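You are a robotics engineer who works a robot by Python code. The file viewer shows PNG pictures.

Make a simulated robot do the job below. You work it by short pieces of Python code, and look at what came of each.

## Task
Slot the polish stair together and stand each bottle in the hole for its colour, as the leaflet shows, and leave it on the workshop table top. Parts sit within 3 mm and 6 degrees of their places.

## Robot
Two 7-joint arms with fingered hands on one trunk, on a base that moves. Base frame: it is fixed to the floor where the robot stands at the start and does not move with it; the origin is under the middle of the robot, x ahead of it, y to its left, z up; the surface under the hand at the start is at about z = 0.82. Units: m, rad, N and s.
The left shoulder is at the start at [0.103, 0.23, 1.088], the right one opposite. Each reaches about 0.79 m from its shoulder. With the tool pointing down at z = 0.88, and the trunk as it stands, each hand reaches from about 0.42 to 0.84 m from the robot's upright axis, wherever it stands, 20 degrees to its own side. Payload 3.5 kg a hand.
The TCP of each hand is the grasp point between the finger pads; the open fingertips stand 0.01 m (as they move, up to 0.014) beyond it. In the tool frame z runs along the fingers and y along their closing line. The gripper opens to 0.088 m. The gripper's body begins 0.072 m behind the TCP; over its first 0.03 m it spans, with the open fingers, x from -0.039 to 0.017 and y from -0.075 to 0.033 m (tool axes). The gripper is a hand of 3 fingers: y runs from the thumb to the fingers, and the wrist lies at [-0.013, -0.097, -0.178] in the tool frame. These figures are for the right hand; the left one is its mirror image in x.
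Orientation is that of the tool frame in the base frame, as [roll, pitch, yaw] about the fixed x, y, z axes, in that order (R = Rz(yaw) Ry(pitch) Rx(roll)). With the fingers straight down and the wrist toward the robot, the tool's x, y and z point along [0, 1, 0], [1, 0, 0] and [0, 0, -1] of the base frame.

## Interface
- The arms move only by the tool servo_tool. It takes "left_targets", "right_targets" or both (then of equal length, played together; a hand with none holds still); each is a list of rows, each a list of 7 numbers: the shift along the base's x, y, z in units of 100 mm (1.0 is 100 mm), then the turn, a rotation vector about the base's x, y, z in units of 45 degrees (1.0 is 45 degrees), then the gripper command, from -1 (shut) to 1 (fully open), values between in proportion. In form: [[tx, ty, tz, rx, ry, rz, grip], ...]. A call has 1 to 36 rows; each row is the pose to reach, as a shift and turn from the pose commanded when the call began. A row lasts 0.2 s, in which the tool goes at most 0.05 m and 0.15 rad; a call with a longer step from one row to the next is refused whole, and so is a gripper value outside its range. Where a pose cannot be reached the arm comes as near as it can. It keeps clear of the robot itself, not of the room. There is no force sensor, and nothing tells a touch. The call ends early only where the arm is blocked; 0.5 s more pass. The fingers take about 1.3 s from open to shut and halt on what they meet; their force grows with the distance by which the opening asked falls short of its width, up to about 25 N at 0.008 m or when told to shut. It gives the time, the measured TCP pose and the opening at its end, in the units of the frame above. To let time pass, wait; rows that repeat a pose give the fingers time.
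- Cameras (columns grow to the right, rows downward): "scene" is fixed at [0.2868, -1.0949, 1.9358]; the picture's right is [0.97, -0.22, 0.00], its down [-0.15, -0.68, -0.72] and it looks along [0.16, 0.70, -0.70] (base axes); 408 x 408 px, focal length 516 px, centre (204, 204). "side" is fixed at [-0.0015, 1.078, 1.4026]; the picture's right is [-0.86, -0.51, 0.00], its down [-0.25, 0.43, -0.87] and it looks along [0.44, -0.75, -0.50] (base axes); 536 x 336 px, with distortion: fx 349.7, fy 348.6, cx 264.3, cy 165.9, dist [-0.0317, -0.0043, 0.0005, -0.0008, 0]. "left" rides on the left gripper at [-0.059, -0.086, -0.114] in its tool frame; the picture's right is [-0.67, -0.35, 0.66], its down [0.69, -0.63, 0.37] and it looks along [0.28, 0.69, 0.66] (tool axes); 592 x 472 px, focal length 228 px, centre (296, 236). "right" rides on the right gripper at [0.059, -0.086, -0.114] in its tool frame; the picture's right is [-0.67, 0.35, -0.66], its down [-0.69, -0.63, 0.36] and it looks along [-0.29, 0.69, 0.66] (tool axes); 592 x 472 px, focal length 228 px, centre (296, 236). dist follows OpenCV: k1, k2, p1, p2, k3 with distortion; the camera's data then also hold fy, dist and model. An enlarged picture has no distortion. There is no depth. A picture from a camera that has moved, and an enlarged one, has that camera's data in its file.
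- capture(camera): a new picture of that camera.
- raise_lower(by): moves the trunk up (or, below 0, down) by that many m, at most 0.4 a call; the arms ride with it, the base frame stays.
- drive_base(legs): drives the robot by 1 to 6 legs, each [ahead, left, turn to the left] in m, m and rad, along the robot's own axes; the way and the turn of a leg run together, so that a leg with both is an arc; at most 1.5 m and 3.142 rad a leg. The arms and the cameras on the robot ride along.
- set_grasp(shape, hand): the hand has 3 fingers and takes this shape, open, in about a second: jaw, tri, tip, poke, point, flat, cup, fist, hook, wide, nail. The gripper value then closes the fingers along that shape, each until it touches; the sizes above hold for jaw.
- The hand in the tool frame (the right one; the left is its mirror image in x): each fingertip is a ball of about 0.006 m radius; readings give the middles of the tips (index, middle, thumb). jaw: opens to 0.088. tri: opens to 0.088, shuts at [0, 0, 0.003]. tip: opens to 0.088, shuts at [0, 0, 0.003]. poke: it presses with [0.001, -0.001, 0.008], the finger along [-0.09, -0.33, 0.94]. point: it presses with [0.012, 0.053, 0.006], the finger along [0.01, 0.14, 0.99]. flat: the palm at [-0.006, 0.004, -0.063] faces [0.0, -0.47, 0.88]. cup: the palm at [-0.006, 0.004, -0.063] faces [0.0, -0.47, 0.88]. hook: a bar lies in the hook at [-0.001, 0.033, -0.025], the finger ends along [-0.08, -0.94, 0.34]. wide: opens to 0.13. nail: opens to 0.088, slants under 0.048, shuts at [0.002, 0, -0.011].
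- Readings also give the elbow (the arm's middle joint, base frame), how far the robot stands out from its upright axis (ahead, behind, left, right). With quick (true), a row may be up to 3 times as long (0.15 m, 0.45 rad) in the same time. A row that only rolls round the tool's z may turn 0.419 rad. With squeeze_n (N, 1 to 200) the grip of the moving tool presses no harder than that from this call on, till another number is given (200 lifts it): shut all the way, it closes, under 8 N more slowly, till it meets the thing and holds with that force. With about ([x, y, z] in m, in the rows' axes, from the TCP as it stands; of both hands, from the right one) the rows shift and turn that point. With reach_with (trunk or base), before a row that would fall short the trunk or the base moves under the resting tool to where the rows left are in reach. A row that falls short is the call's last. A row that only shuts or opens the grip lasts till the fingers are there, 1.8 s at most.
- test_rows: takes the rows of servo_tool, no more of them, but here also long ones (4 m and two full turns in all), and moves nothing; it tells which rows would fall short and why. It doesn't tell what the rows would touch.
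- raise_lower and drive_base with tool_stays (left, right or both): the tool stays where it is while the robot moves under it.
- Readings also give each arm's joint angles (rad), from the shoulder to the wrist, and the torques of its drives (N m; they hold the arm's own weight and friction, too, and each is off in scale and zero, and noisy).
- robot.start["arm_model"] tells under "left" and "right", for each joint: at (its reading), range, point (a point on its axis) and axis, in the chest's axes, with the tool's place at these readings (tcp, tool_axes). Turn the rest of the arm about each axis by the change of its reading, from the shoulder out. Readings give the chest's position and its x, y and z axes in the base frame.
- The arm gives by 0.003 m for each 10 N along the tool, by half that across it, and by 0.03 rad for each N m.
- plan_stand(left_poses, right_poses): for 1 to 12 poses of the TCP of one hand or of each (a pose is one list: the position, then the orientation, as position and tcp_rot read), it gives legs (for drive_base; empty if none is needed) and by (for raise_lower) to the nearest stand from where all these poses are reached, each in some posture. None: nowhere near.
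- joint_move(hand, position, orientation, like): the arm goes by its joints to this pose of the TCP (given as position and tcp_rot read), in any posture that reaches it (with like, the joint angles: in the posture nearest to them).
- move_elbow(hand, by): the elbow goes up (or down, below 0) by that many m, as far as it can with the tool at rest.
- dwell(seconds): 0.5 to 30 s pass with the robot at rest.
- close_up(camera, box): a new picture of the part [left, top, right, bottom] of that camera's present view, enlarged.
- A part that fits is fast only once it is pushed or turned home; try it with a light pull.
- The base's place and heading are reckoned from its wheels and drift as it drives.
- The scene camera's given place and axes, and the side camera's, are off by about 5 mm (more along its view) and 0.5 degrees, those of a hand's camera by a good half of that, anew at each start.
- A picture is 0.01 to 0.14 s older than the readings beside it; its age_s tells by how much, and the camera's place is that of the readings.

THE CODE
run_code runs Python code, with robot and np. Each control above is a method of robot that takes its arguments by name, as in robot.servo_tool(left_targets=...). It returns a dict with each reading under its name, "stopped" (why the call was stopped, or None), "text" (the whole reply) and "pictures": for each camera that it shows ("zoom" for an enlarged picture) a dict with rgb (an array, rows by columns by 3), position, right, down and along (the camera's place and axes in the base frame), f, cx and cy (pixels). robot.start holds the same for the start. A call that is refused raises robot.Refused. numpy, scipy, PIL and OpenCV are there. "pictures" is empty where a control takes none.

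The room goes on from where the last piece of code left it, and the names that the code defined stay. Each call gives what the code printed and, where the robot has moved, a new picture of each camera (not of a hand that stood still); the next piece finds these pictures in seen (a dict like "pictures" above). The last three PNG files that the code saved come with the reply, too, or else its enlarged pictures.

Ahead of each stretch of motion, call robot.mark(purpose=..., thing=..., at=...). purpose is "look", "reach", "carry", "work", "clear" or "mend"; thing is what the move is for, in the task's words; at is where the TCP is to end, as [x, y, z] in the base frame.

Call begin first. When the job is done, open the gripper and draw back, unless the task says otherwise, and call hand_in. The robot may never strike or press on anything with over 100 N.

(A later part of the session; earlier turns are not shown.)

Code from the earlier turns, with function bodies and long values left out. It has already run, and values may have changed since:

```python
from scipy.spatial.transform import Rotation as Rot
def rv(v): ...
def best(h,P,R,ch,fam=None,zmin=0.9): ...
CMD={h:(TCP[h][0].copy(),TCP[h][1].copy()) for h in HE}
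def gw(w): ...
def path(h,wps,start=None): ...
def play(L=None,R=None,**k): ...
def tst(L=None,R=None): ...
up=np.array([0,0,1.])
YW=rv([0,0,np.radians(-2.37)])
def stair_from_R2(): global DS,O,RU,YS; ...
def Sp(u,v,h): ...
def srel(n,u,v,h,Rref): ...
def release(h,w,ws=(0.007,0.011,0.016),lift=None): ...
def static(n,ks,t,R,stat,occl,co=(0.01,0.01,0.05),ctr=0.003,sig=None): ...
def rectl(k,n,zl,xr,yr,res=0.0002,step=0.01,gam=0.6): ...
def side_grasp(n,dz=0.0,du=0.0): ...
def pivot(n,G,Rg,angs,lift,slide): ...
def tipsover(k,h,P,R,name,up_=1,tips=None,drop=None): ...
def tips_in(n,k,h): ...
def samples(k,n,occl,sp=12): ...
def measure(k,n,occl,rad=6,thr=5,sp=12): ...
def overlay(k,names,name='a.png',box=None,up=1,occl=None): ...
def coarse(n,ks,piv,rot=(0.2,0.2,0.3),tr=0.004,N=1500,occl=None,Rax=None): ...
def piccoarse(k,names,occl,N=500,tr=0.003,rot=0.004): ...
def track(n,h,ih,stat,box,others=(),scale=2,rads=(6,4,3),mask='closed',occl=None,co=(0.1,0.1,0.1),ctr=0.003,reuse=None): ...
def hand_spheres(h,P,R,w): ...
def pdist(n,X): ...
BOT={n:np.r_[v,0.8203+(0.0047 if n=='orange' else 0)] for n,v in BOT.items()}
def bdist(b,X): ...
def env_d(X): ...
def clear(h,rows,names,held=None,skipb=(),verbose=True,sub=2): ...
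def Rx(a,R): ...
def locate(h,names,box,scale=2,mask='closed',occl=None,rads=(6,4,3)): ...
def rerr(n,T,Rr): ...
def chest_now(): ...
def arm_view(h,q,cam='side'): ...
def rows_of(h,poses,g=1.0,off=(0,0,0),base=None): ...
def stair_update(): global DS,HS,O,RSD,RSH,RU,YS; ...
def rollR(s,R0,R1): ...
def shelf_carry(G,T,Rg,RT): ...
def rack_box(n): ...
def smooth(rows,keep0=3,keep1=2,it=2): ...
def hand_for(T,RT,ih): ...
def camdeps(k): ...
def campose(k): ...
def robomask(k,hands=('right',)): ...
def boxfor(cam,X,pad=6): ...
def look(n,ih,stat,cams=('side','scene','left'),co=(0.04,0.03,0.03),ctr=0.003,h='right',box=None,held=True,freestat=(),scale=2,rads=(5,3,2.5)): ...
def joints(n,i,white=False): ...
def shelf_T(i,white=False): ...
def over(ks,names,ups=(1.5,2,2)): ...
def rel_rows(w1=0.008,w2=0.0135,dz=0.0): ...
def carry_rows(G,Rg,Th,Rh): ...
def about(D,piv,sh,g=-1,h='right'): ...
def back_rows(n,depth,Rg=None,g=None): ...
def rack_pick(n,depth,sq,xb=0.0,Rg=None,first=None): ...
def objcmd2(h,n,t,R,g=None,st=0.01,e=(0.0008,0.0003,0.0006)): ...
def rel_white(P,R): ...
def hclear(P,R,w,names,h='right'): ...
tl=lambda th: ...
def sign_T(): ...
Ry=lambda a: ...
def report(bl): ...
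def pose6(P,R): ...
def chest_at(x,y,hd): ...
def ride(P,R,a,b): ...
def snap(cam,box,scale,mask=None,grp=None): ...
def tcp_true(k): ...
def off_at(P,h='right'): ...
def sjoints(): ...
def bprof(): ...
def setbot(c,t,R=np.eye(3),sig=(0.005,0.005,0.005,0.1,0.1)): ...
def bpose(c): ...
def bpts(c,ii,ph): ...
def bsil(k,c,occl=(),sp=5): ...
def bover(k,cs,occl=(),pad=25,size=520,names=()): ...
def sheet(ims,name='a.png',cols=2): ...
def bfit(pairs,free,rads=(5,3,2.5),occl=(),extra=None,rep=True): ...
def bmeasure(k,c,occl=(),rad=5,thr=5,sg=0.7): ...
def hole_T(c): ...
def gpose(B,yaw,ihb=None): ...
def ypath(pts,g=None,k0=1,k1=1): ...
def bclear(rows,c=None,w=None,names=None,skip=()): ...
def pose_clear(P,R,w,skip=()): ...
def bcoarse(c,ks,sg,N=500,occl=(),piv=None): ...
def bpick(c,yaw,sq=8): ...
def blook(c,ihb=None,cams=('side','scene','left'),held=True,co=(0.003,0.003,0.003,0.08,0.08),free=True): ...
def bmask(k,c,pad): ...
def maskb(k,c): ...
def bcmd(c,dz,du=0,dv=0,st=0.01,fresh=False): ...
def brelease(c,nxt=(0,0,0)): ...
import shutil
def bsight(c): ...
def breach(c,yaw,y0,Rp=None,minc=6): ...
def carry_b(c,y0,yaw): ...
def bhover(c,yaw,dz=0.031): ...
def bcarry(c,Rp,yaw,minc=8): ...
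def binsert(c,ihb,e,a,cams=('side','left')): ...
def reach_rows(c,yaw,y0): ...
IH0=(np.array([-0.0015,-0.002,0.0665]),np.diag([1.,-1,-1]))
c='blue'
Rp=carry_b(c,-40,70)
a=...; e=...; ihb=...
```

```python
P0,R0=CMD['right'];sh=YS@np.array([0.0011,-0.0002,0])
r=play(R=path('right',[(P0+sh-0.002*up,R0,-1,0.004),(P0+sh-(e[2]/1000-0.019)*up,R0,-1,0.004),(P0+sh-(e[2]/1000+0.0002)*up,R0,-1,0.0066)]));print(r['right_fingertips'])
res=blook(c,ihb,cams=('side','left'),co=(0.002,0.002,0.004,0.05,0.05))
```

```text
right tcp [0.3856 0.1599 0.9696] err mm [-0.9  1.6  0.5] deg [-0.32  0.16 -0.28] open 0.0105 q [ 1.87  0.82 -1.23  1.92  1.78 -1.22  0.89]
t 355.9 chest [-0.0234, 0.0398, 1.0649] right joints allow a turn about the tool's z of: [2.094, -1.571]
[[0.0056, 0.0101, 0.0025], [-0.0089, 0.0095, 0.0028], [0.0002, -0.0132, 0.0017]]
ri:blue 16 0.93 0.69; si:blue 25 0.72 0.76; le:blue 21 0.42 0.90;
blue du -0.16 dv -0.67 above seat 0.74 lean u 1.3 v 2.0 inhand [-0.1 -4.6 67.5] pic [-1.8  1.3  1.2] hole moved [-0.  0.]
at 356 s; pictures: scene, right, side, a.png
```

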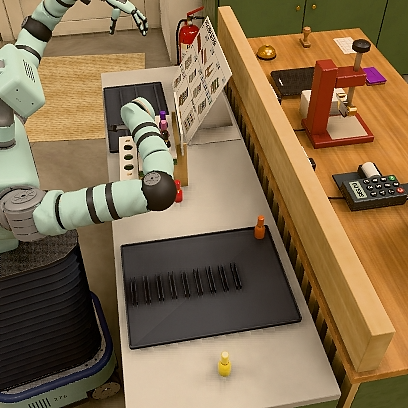

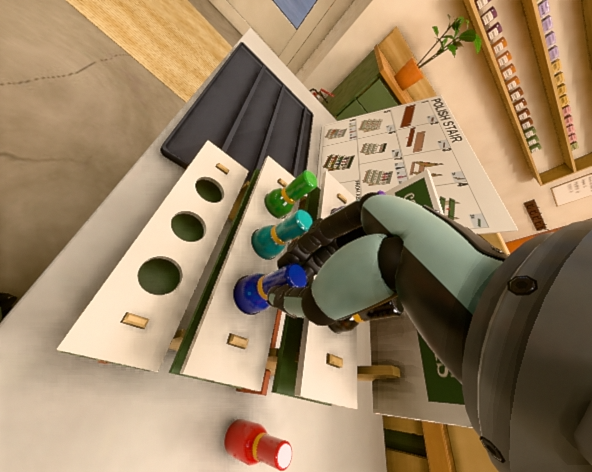

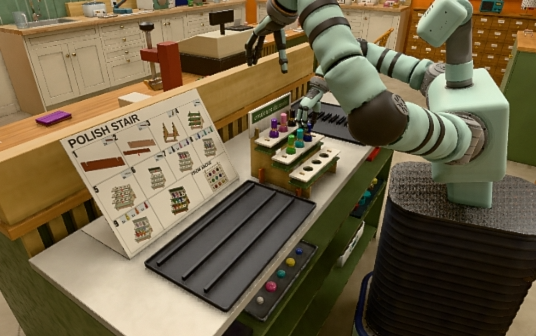

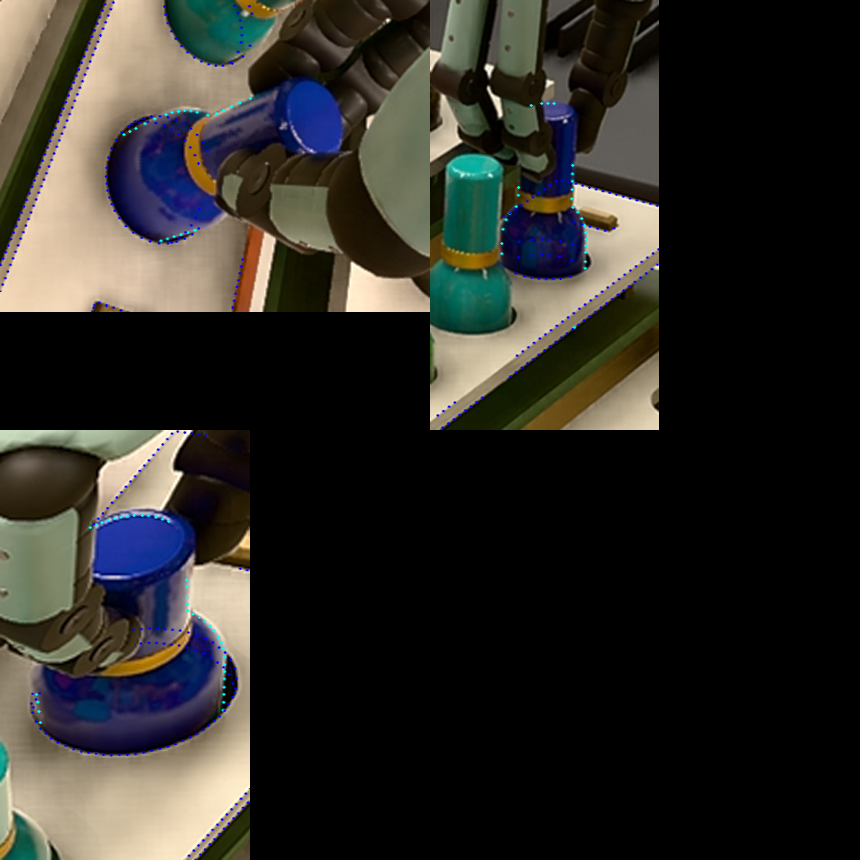

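```python
e,a=brelease('blue');c='red';ch=chest_now()
for yaw in(-30,-15,0,15,30):
    G,Rg=gpose(BOT[c],yaw);print(yaw,[pose_clear(G+z*up,Rg,0.030,['red'])[:2] for z in(0,0.03,0.06,0.09)],best('right',G,Rg,ch,-1).round(2))
```

```text
right tcp [0.3849 0.1592 1.0003] err mm [-1.6  0.8  1.3] deg [-0.27 -0.04 -0.26] open 0.0297 q [ 1.93  0.83 -1.2   1.9   1.88 -1.25  0.88]
t 358.0 chest [-0.0238, 0.0399, 1.0649] right joints allow a turn about the tool's z of: [2.094, -1.396]
ri:blue 29 0.69 0.86; si:blue 41 0.44 0.90; le:blue 36 0.89 0.69;
blue du -0.31 dv 0.05 above seat 0.04 lean u 0.3 v -0.1 inhand [-0.4 -2.7 97.6] pic [-1.8  0.9 -0. ] hole moved [-0.  0.]
-30 [[(4.7, 'black', 61), (8.3, 'W3', 32)], [(11.5, 'W3', 29), (14.2, 'black', 61)], [(17.4, 'W3', 28), (20.7, 'G3', 24)], [(22.1, 'W3', 24), (28.0, 'SG', 40)]] [ 2.48  0.52 -2.22  1.83  1.98 -1.31  2.7   0.31 -0.11  1.26  0.3 ]
-15 [[(9.4, 'blue', 61), (16.4, 'W3', 32)], [(19.4, 'W3', 29), (21.9, 'SG', 40)], [(21.9, 'SG', 40), (23.1, 'W3', 26)], [(22.8, 'SG', 11), (26.4, 'W3', 24)]] [ 2.36  0.68 -2.07  1.93  1.74 -1.36  2.57  0.33 -0.16  1.24  0.43]
0 [[(16.3, 'SG', 11), (19.2, 'W3', 40)], [(15.6, 'SG', 11), (26.9, 'W3', 10)], [(15.6, 'SG', 11), (26.3, 'G3', 0)], [(15.8, 'SG', 10), (27.4, 'W3', 0)]] [ 1.4   0.7  -0.94  2.    1.59 -2.33  2.35  0.36 -0.24  0.99  0.52]
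15 [[(10.4, 'SG', 11), (14.8, 'W3', 11)], [(8.4, 'SG', 9), (19.0, 'W3', 9)], [(7.6, 'SG', 7), (19.7, 'W3', 2)], [(7.7, 'SG', 7), (21.7, 'W3', 0)]] [ 1.16  0.56 -0.64  2.02  1.44 -2.35  1.88  0.33 -0.23  0.92  0.49]
30 [[(6.6, 'SG', 11), (7.7, 'W3', 11)], [(2.1, 'SG', 9), (10.2, 'W3', 9)], [(-0.7, 'SG', 7), (11.8, 'W3', 5)], [(-0.7, 'SG', 7), (16.4, 'W3', 0)]] [ 1.1   0.57 -0.55  2.03  1.41 -2.15  1.47  0.33 -0.24  0.91  0.49]
at 358 s; pictures: scene, right, side, a.png
```

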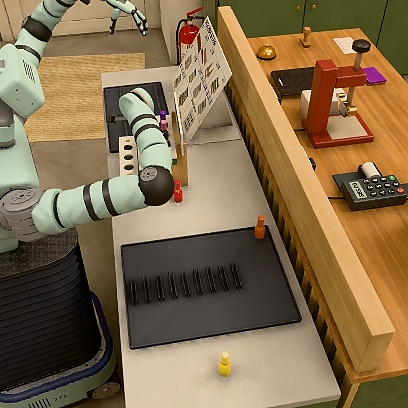

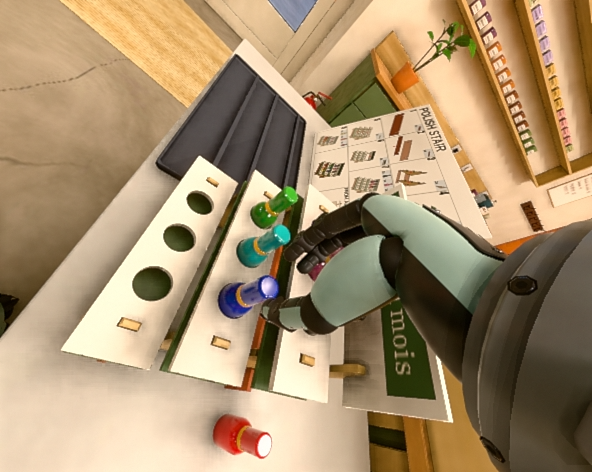

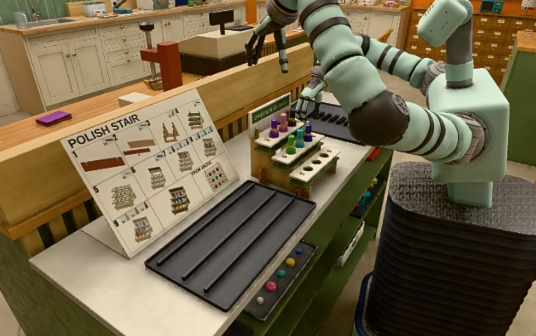

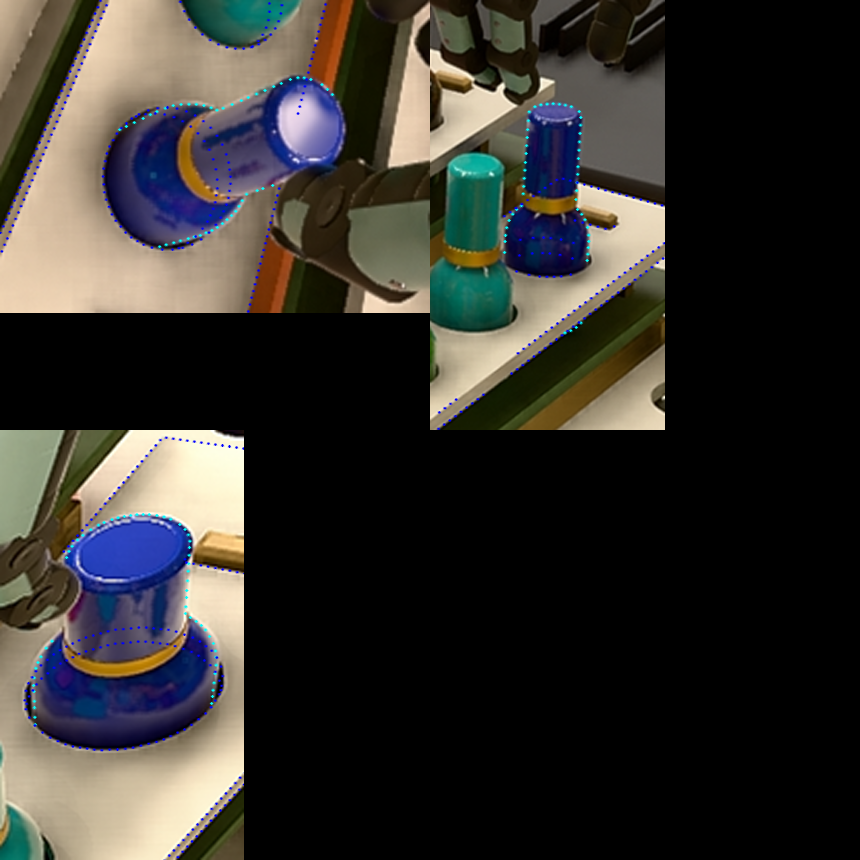

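```python
G,Rg=gpose(BOT[c],-3)
Rp=ypath([([0.382,0.125,1.012],65,0.035),([0.40,0.055,1.012],42,0.04),([0.44,0.025,0.99],14,0.04),(G+[0,-0.012,0.065],-3,0.03),(G+0.042*up,-3,0.02),(G+0.028*up,-3,0.012)],gw(0.030),1,2)
r=breach(c,-3,70,Rp=Rp)
```

```text
16 every row is in reach
clear [(10.5, 'red', 'hand', 'r16', 's24'), (15.0, 'blue', 'hand', 'r1', 's0'), (17.0, 'SG', 'hand', 'r16', 's11'), (18.4, 'black', 'hand', 'r2', 's17'), (25.7, 'W3', 'hand', 'r16', 's31'), (27.2, 'teal', 'hand', 'r1', 's0'), (27.9, 'G3', 'hand', 'r16', 's28')]
right tcp [0.4577 0.0572 0.9124] err mm [ 0.5  0.8 -1.5] deg [-0.07  0.33 -0.3 ] open 0.0285 q [ 2.06  0.87 -1.64  2.01  1.68 -1.69  2.4 ]
t 361.5 chest [-0.0234, 0.0398, 1.0649] right joints allow a turn about the tool's z of: [1.222, -2.793]
ri:red 49 0.52 0.86;
sight red shift [ 1.3  1.9 -0. ] score 0.34
pre [-1.  -1.1 25.1]
right tcp [0.4578 0.0587 0.8867] err mm [-0.3  0.6  0. ] deg [-0.16  0.21 -0.27] open 0.0285 q [ 2.01  0.84 -1.66  2.    1.61 -1.67  2.42]
t 362.5 chest [-0.0234, 0.0398, 1.0649] right joints allow a turn about the tool's z of: [1.222, -2.793]
ri:red 32 0.73 0.75;
sight red shift [ 0.9  1.1 -0. ] score 0.46
at (tool axes) [ 1.1 -0.6  0.6]
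right tcp [0.4577 0.0585 0.8866] err mm [-0.4  0.4 -0.1] deg [-0.15  0.25 -0.28] open 0.0101 q [ 2.01  0.84 -1.66  2.    1.61 -1.67  2.42]
t 363.9 chest [-0.0234, 0.0398, 1.0649] right joints allow a turn about the tool's z of: [1.222, -2.793]
[[0.005, 0.0074, 0.0025], [-0.0096, 0.0111, 0.0038], [-0.0001, -0.0139, 0.0016]]
at 364 s; pictures: scene, right, side, a.png
```

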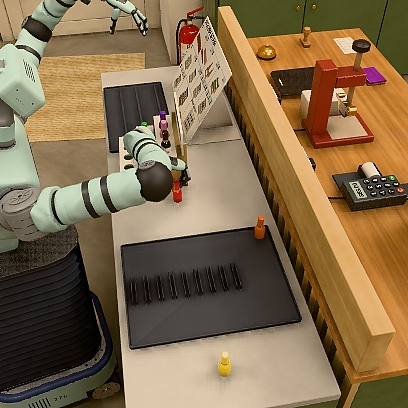

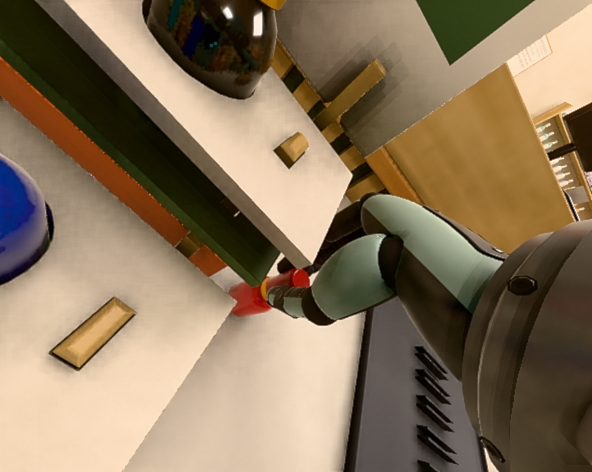

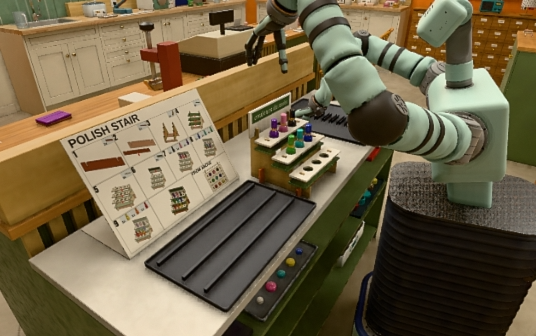

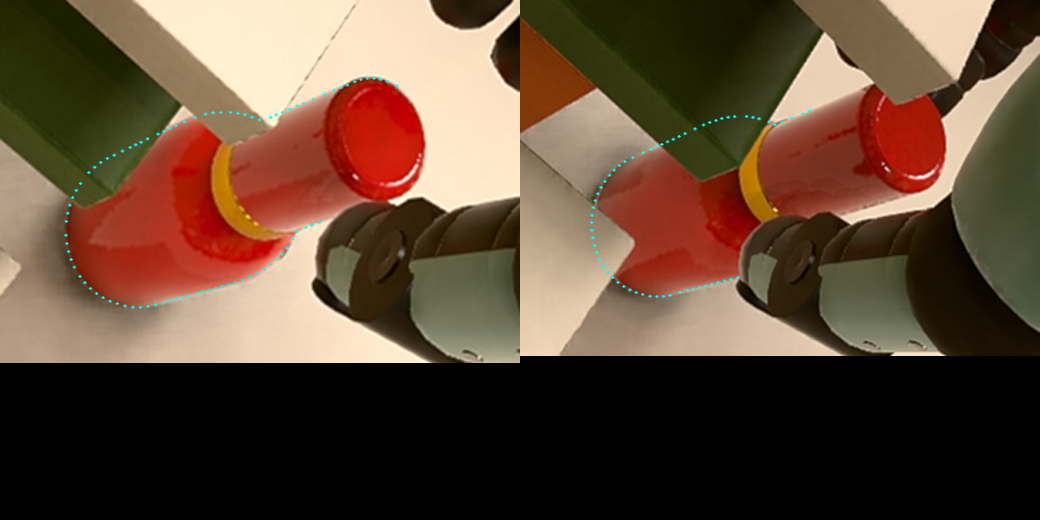

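```python
HB=np.array([0.002,-0.0008,0]);IH0=(np.array([-0.001,-0.0028,0.0668]),np.diag([1.,-1,-1]))
Hh=bhover(c,70,0.0305);zt=Hh[2]+0.028
Rp=ypath([(G+0.02*up,-3,0.012),(G+[-0.004,-0.012,0.06],-2,0.03),([0.42,0.028,0.98],18,0.04),([0.35,0.05,zt+0.005],48,0.04),(np.r_[Sp(0.022,-0.09,0)[:2],zt+0.002],68,0.045),(Hh+0.02*up+YS@np.array([-0.002,-0.012,0]),70,0.035),(Hh+0.008*up,70,0.014),(Hh,70,0.008)],-1,2,2)
ihb,e,a=bcarry(c,Rp,70)
```

```text
21 every row is in reach
clear [(5.6, 'table', 'load', 'r1', 's9'), (6.8, 'W1', 'load', 'r21', 's8'), (11.9, 'W2', 'load', 'r13', 's7'), (15.7, 'SG', 'hand', 'r1', 's11'), (16.6, 'G2', 'load', 'r21', 's8'), (19.4, 'SL', 'load', 'r21', 's6'), (20.5, 'W3', 'hand', 'r1', 's40')]
right tcp [0.3333 0.2658 0.9627] err mm [0.6 1.3 0.3] deg [-0.4   0.15  0.12] open 0.0095 q [ 2.02  0.48 -1.31  1.73  1.7  -1.21  1.08]
t 368.5 chest [-0.0251, 0.0417, 1.0676] right joints allow a turn about the tool's z of: [1.047, -1.745]
[[0.005, 0.0074, 0.0025], [-0.0086, 0.0111, 0.0033], [-0.0004, -0.0131, 0.002]]
ri:red 34 0.79 0.68; si:red 41 0.76 0.78; le:red 20 0.55 0.90;
red du -0.36 dv 0.22 above seat 30.04 lean u 3.1 v 0.4 inhand [-1.7 -3.1 66.5] pic [-2.8  0.6  0.4] hole moved [ 0.1 -0. ]
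at 369 s; pictures: scene, right, side, a.png
```

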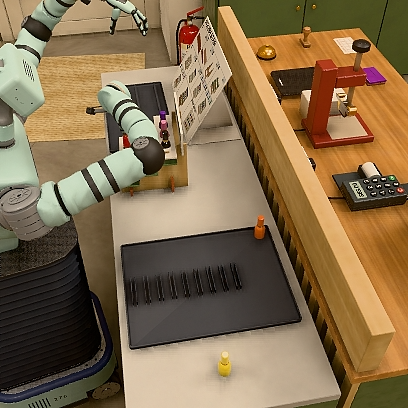

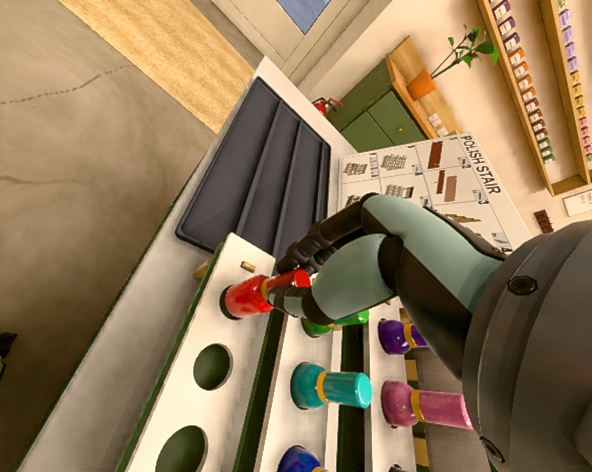

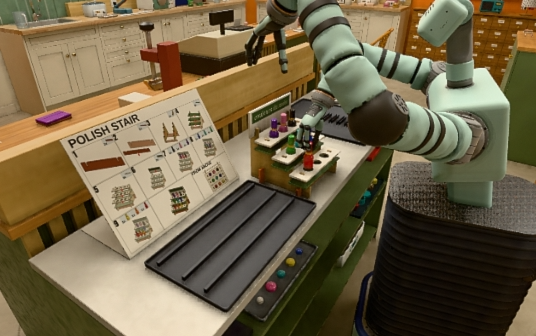

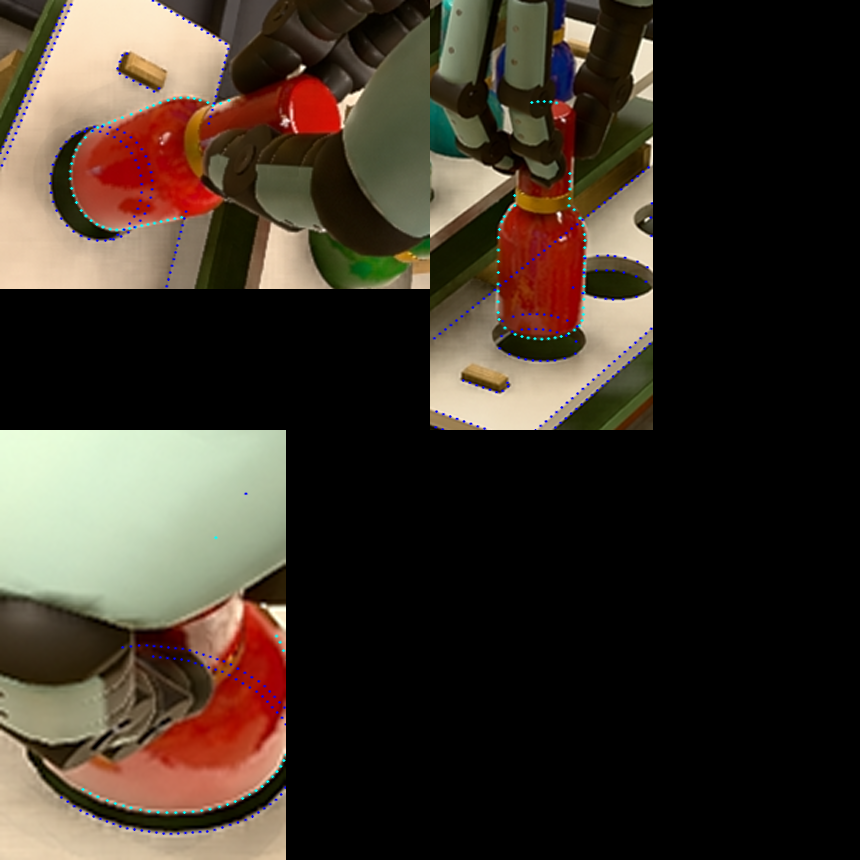

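```python
res=binsert(c,ihb,e,a);print(res)
```

```text
right tcp [0.3296 0.2649 0.9586] err mm [ 0.2  0.8 -0.1] deg [-0.35 -0.25 -0.08] open 0.0095 q [ 2.03  0.47 -1.34  1.77  1.62 -1.22  1.15]
t 369.4 chest [-0.0253, 0.0419, 1.0676] right joints allow a turn about the tool's z of: [1.047, -1.92]
ri:red 33 0.76 0.70; si:red 44 0.78 0.77; le:red 17 0.55 1.00;
red du 0.28 dv 0.00 above seat 25.95 lean u 0.5 v -0.4 inhand [-1.4 -3.3 66.1] pic [-2.   1.1 -0.1] hole moved [-0. -0.]
right tcp [0.3301 0.2636 0.9321] err mm [ 0.8 -0.5 -0.4] deg [-0.36 -0.16 -0.04] open 0.0094 q [ 1.98  0.46 -1.36  1.79  1.55 -1.19  1.17]
t 370.6 chest [-0.0252, 0.0418, 1.0676] right joints allow a turn about the tool's z of: [1.047, -1.92]
[[0.005, 0.0074, 0.0025], [-0.0086, 0.0111, 0.0033], [-0.0004, -0.0131, 0.002]]
ri:red 12 1.14 0.50; si:red 21 0.63 0.86; le:red 6 1.30 0.50;
red du -1.19 dv -0.23 above seat 0.94 lean u 1.7 v -1.4 inhand [ 0.4 -2.4 65.2] pic [-2.6  0.5  0.6] hole moved [-0.  -0.3]
((array([ 0.0004, -0.0024,  0.0652]), array([[ 0.9962, -0.001 , -0.0873],
       [-0.0009, -1.    ,  0.001 ],
       [-0.0873, -0.0009, -0.9962]])), array([-1.1916, -0.2297,  0.9407]), array([ 1.7064, -1.367 ]))
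at 371 s; pictures: scene, right, side, a.png
```

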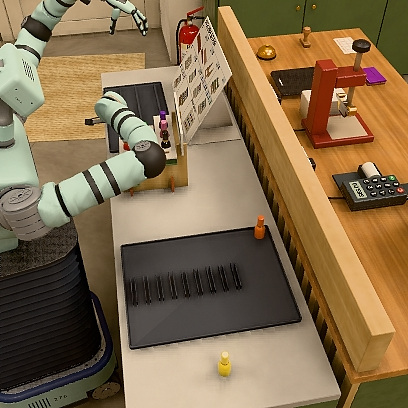

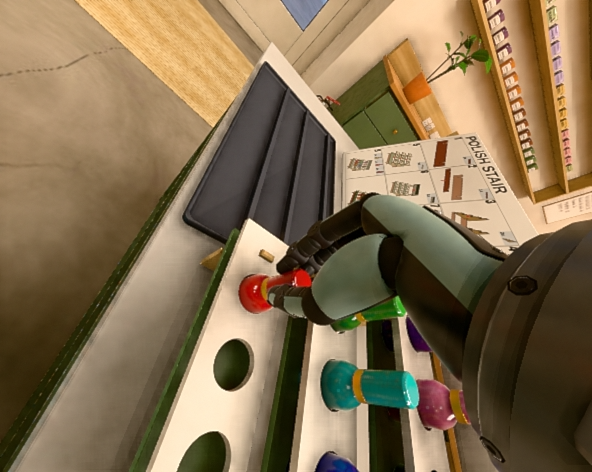

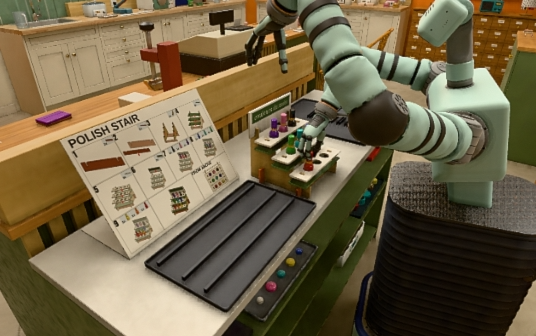

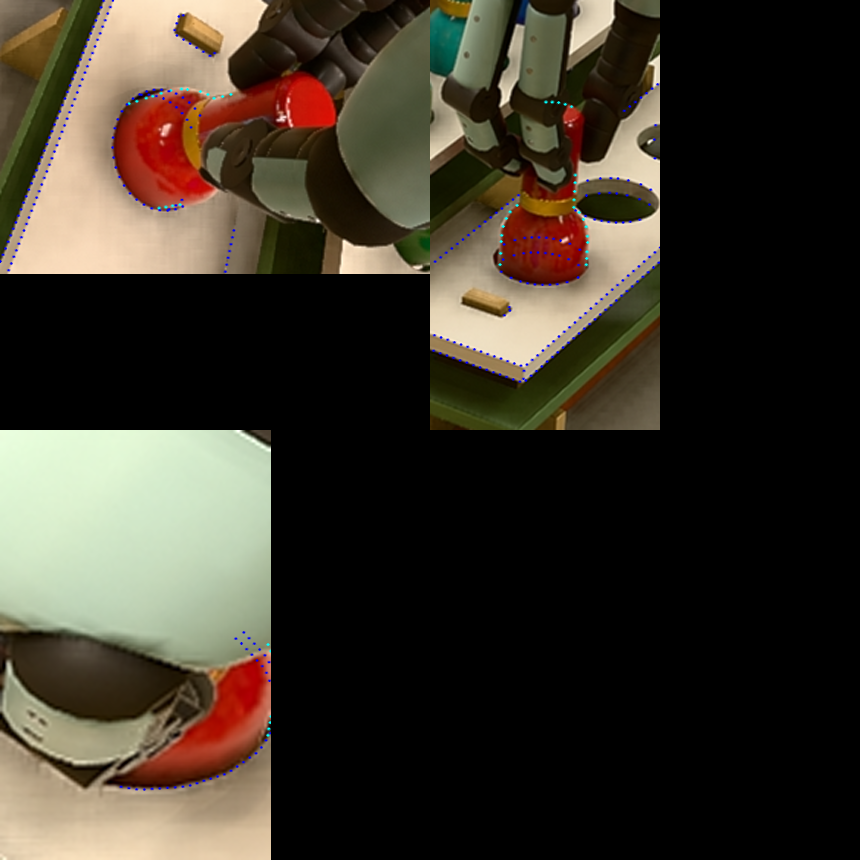

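```python
e,a=brelease('red')
for yw in (-20,0,20,30,45,60,70):
    G,Rg=gpose(BOT['orange'],yw);print(yw,pose_clear(G,Rg,0.032,skip=('orange',)))
print(BOT['orange'],BOT['yellow'])
```

```text
right tcp [0.3313 0.2641 0.9641] err mm [ 2.  -0.1  1.6] deg [-0.36 -0.29 -0.  ] open 0.0313 q [ 2.03  0.48 -1.33  1.76  1.65 -1.22  1.13]
t 372.7 chest [-0.0256, 0.0417, 1.0676] right joints allow a turn about the tool's z of: [1.047, -1.92]
ri:red 28 0.84 0.79; si:red 35 0.44 0.91; le:red 12 1.01 0.67;
red du -0.68 dv 0.18 above seat -0.09 lean u 0.9 v -0.2 inhand [ 2.8 -3.5 97.1] pic [-2.2  0.7 -0.5] hole moved [ 0.1 -0. ]
-20 [(24.3, 'wall', 7), (61.2, 'table', 24), (157.5, 'SG', 61)]
0 [(24.6, 'wall', 19), (61.2, 'table', 24), (168.2, 'SG', 61)]
20 [(22.4, 'wall', 19), (61.2, 'table', 24), (196.3, 'SG', 61)]
30 [(23.1, 'wall', 19), (61.2, 'table', 24), (214.1, 'SG', 61)]
45 [(26.4, 'wall', 19), (61.2, 'table', 24), (243.1, 'SG', 61)]
60 [(32.2, 'wall', 19), (61.2, 'table', 24), (264.4, 'SG', 10)]
70 [(27.0, 'wall', 60), (61.2, 'table', 24), (260.0, 'SG', 9)]
[ 0.6571 -0.1494  0.825 ] [ 0.4553 -0.5318  0.8203]
at 373 s; pictures: scene, right, side, a.png
```

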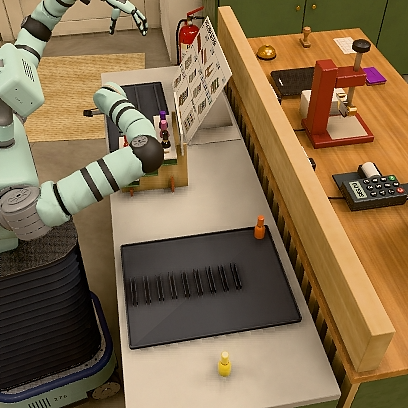

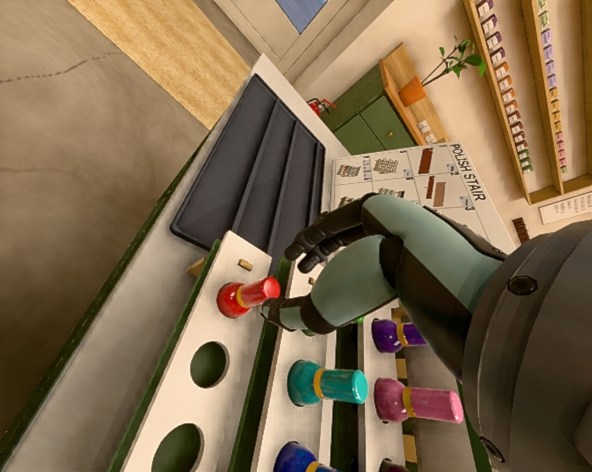

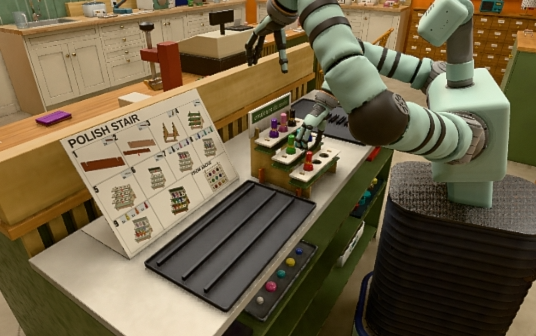

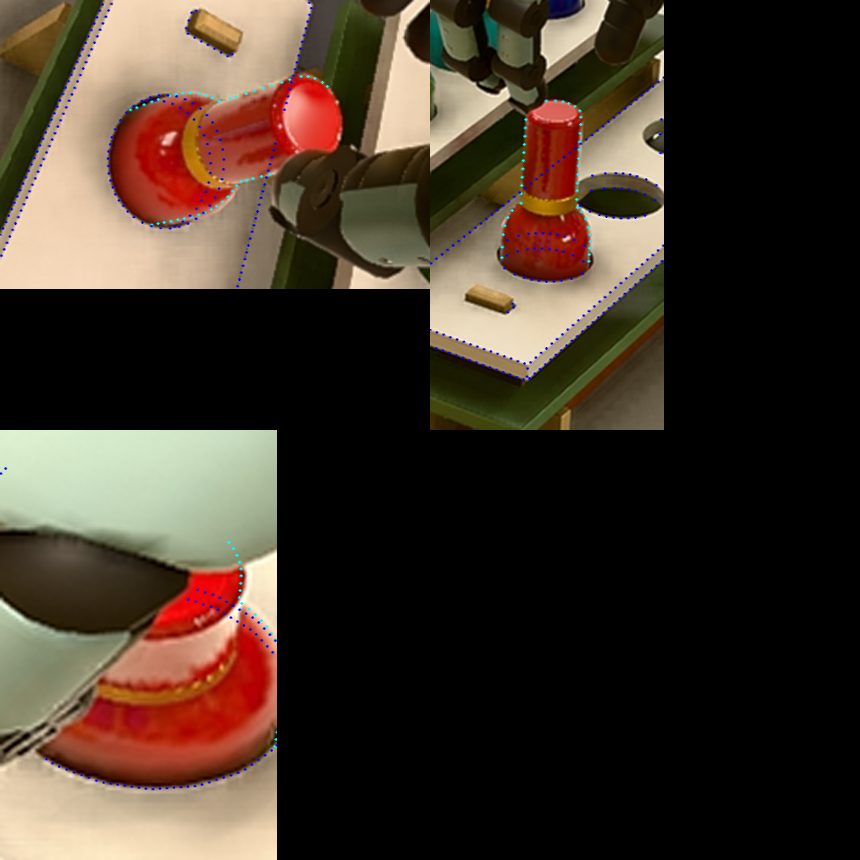

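```python
for yw in (0,20,40):
    G,Rp=reach_rows('orange',yw,70);print(yw,len(Rp),tst(R=Rp));bclear(Rp)
```

```text
0 19 every row is in reach
clear [(11.1, 'orange', 'hand', 'r19', 's24'), (14.5, 'red', 'hand', 'r1', 's0'), (24.7, 'wall', 'hand', 'r18', 's19'), (24.8, 'blue', 'hand', 'r4', 's15'), (27.0, 'teal', 'hand', 'r3', 's15'), (27.6, 'green', 'hand', 'r1', 's17')]
20 19 every row is in reach
clear [(11.1, 'orange', 'hand', 'r19', 's24'), (14.5, 'red', 'hand', 'r1', 's0'), (22.4, 'wall', 'hand', 'r18', 's19'), (25.7, 'blue', 'hand', 'r4', 's15'), (27.5, 'teal', 'hand', 'r3', 's15'), (27.7, 'green', 'hand', 'r1', 's17')]
40 19 every row is in reach
clear [(11.1, 'orange', 'hand', 'r19', 's24'), (14.5, 'red', 'hand', 'r1', 's0'), (25.0, 'wall', 'hand', 'r18', 's19'), (26.6, 'blue', 'hand', 'r4', 's15'), (27.9, 'green', 'hand', 'r1', 's17'), (27.9, 'teal', 'hand', 'r3', 's15')]
at 373 s; pictures: scene, side
```

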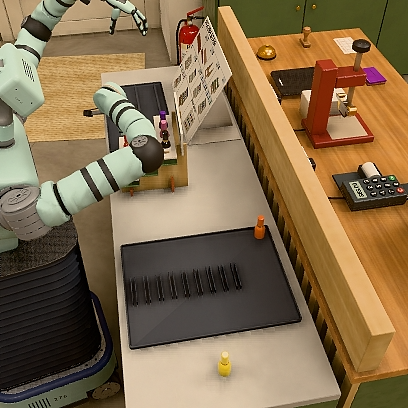

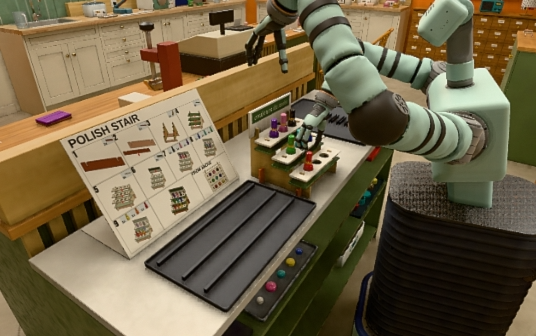

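```python
from PIL import Image,ImageDraw
ims=[]
for cm in('scene','side'):
    p=robot.capture(camera=cm)['pictures'][cm];im=Image.fromarray(p['rgb']).resize((p['rgb'].shape[1]*2,p['rgb'].shape[0]*2),Image.LANCZOS);d=ImageDraw.Draw(im)
    for z,col in((1.06,'red'),(0.8203,'cyan'),(1.0,'blue')):
        for y in np.arange(-0.9,0.5,0.05):
            X=np.array([0.267,0.2,0])+YW@np.array([0.475,y,z]);q=X-np.array(p['position']);zz=q@np.array(p['along'])
            u=p['cx']+p['f']*(q@np.array(p['right']))/zz;v=p['cy']+p['f']*(q@np.array(p['down']))/zz
            d.ellipse([2*u-2,2*v-2,2*u+2,2*v+2],fill=col)
    im.save('w_%s.png'%cm)
```

```text
at 373 s; pictures: w_scene.png, w_side.png
```

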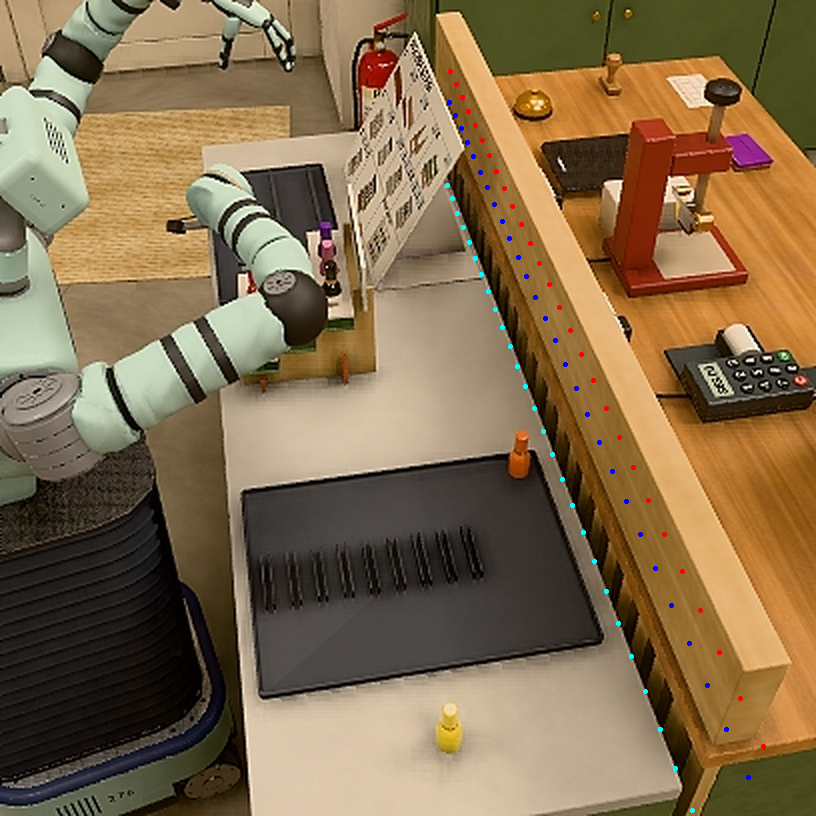

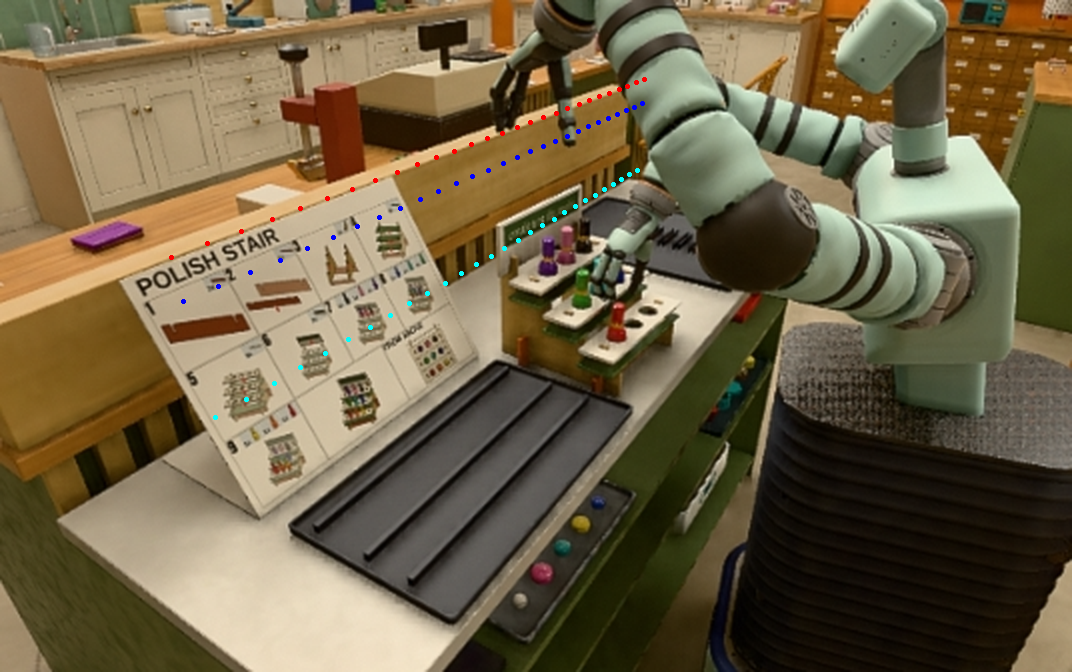

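```python
ps={cm:robot.capture(camera=cm)['pictures'][cm] for cm in('scene','side')}
import cv2
def ray2(cm,u,v):
    p=ps[cm];u/=2;v/=2
    if cm=='side':
        x,y=cv2.undistortPoints(np.array([[[u,v]]],float),np.array([[349.7,0,264.3],[0,348.6,165.9],[0,0,1]]),np.array([-0.0317,-0.0043,0.0005,-0.0008,0]))[0,0]
    else: x,y=(u-p['cx'])/p['f'],(v-p['cy'])/p['f']
    d=x*np.array(p['right'])+y*np.array(p['down'])+np.array(p['along'])
    return (np.array(p['position'])-[0.267,0.2,0])@YW,d@YW
def tri2(a_,b_):
    (o1,d1),(o2,d2)=ray2('scene',*a_),ray2('side',*b_)
    s=np.linalg.solve(np.c_[d1[[0,2]],-d2[[0,2]]],(o2-o1)[[0,2]]);return (o1+s[0]*d1)[[0,2]].round(3)
print('counter lip',tri2((704,752),(27,461)),'beam bottom',tri2((716,741),(21,449)),'beam top',tri2((746,671),(0,340)),'table back',tri2((680,788),(58,521)))
```

```text
counter lip [0.485 0.895] beam bottom [0.499 0.904] beam top [0.506 1.031] table back [0.476 0.808]
at 373 s; pictures: none, as the robot has not moved
```

```python
c='orange';r=breach(c,35,70)
```

```text
19 every row is in reach
clear [(11.1, 'orange', 'hand', 'r19', 's24'), (14.5, 'red', 'hand', 'r1', 's0'), (23.9, 'wall', 'hand', 'r18', 's19'), (26.3, 'blue', 'hand', 'r4', 's15'), (27.8, 'green', 'hand', 'r1', 's17'), (27.8, 'teal', 'hand', 'r3', 's15')]
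right tcp [ 0.6565 -0.1456  0.9195] err mm [0.  1.2 0.9] deg [-0.41  0.25  0.03] open 0.0313 q [ 1.58  1.18 -1.22  1.23  1.97 -1.1   0.25]
t 377.4 chest [-0.0258, 0.0401, 1.0695] right joints allow a turn about the tool's z of: [2.094, -0.698]
ri:orange 62 1.04 0.58;
sight orange shift [ 0.4 -0.7  0.4] score 0.27
pre [-0.6  1.9 27.1]
right tcp [ 0.658  -0.1468  0.8911] err mm [ 1.5  0.9 -0.7] deg [-0.31  0.27  0.07] open 0.0313 q [ 1.53  1.16 -1.22  1.23  1.93 -1.04  0.22]
t 378.6 chest [-0.0258, 0.0401, 1.0695] right joints allow a turn about the tool's z of: [2.094, -0.698]
ri:orange 49 0.82 0.65;
sight orange shift [ 1.1 -0.5  0.2] score 0.23
at (tool axes) [0.3 0.4 1.2]
right tcp [ 0.6577 -0.1465  0.8916] err mm [ 1.1  1.2 -0.1] deg [-0.32  0.23  0.08] open 0.0103 q [ 1.53  1.16 -1.22  1.23  1.93 -1.04  0.23]
t 379.9 chest [-0.0258, 0.0401, 1.0695] right joints allow a turn about the tool's z of: [2.094, -0.698]
[[0.0056, 0.0099, 0.0026], [-0.0096, 0.0086, 0.0036], [-0.0001, -0.017, 0.0029]]
at 380 s; pictures: scene, right, side, a.png
```

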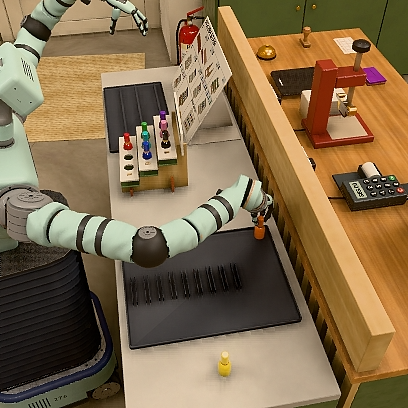

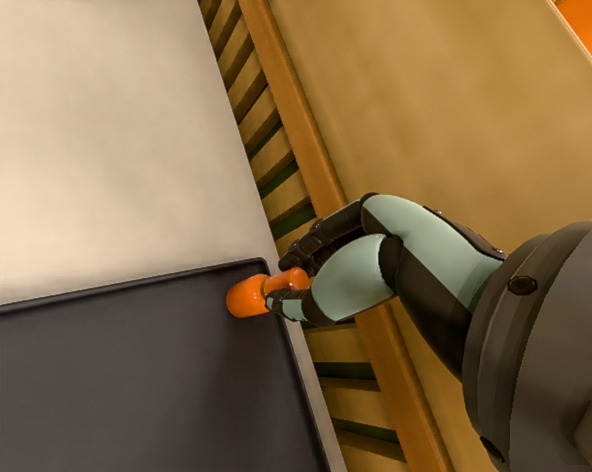

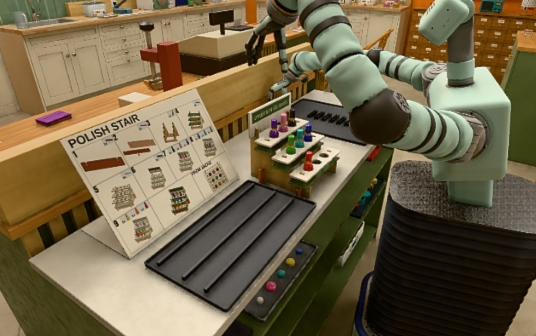

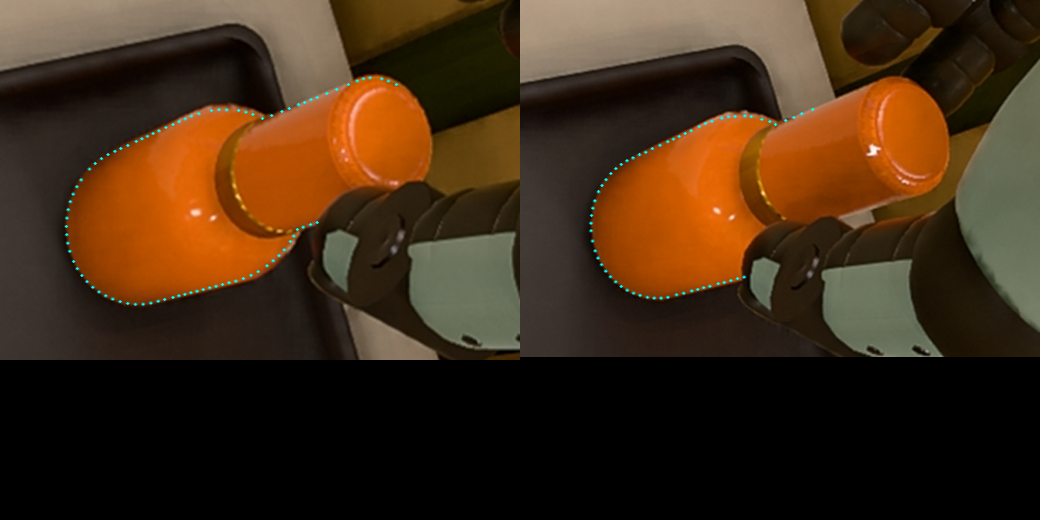

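```python
Rp=carry_b(c,35,70);out=bcarry(c,Rp,70)
if out: ihb,e,a=out
```

```text
22 every row is in reach
clear [(6.8, 'W1', 'load', 'r22', 's8'), (10.6, 'table', 'load', 'r1', 's9'), (16.2, 'W2', 'load', 'r22', 's1'), (16.5, 'G2', 'load', 'r22', 's8'), (21.3, 'red', 'load', 'r22', 's0'), (24.0, 'red', 'hand', 'r22', 's1'), (27.7, 'green', 'hand', 'r22', 's19')]
right tcp [0.3279 0.2169 0.9624] err mm [-0.5  2.6  0. ] deg [-0.26 -0.28 -0.12] open 0.0107 q [ 1.99  0.63 -1.32  1.92  1.68 -1.2   1.14]
t 384.9 chest [-0.0247, 0.0403, 1.0685] right joints allow a turn about the tool's z of: [1.571, -1.745]
[[0.0049, 0.0087, 0.0028], [-0.0099, 0.0097, 0.0033], [0.0013, -0.0132, 0.0029]]
ri:orange 36 0.74 0.75; si:orange 34 0.66 0.74; le:orange 28 0.65 0.89;
orange du 1.47 dv -0.38 above seat 29.56 lean u -0.7 v 0.0 inhand [-3.6 -4.  65.9] pic [-2.1  0.3 -0.3] hole moved [-0.2  0.3]
at 385 s; pictures: scene, right, side, a.png
```

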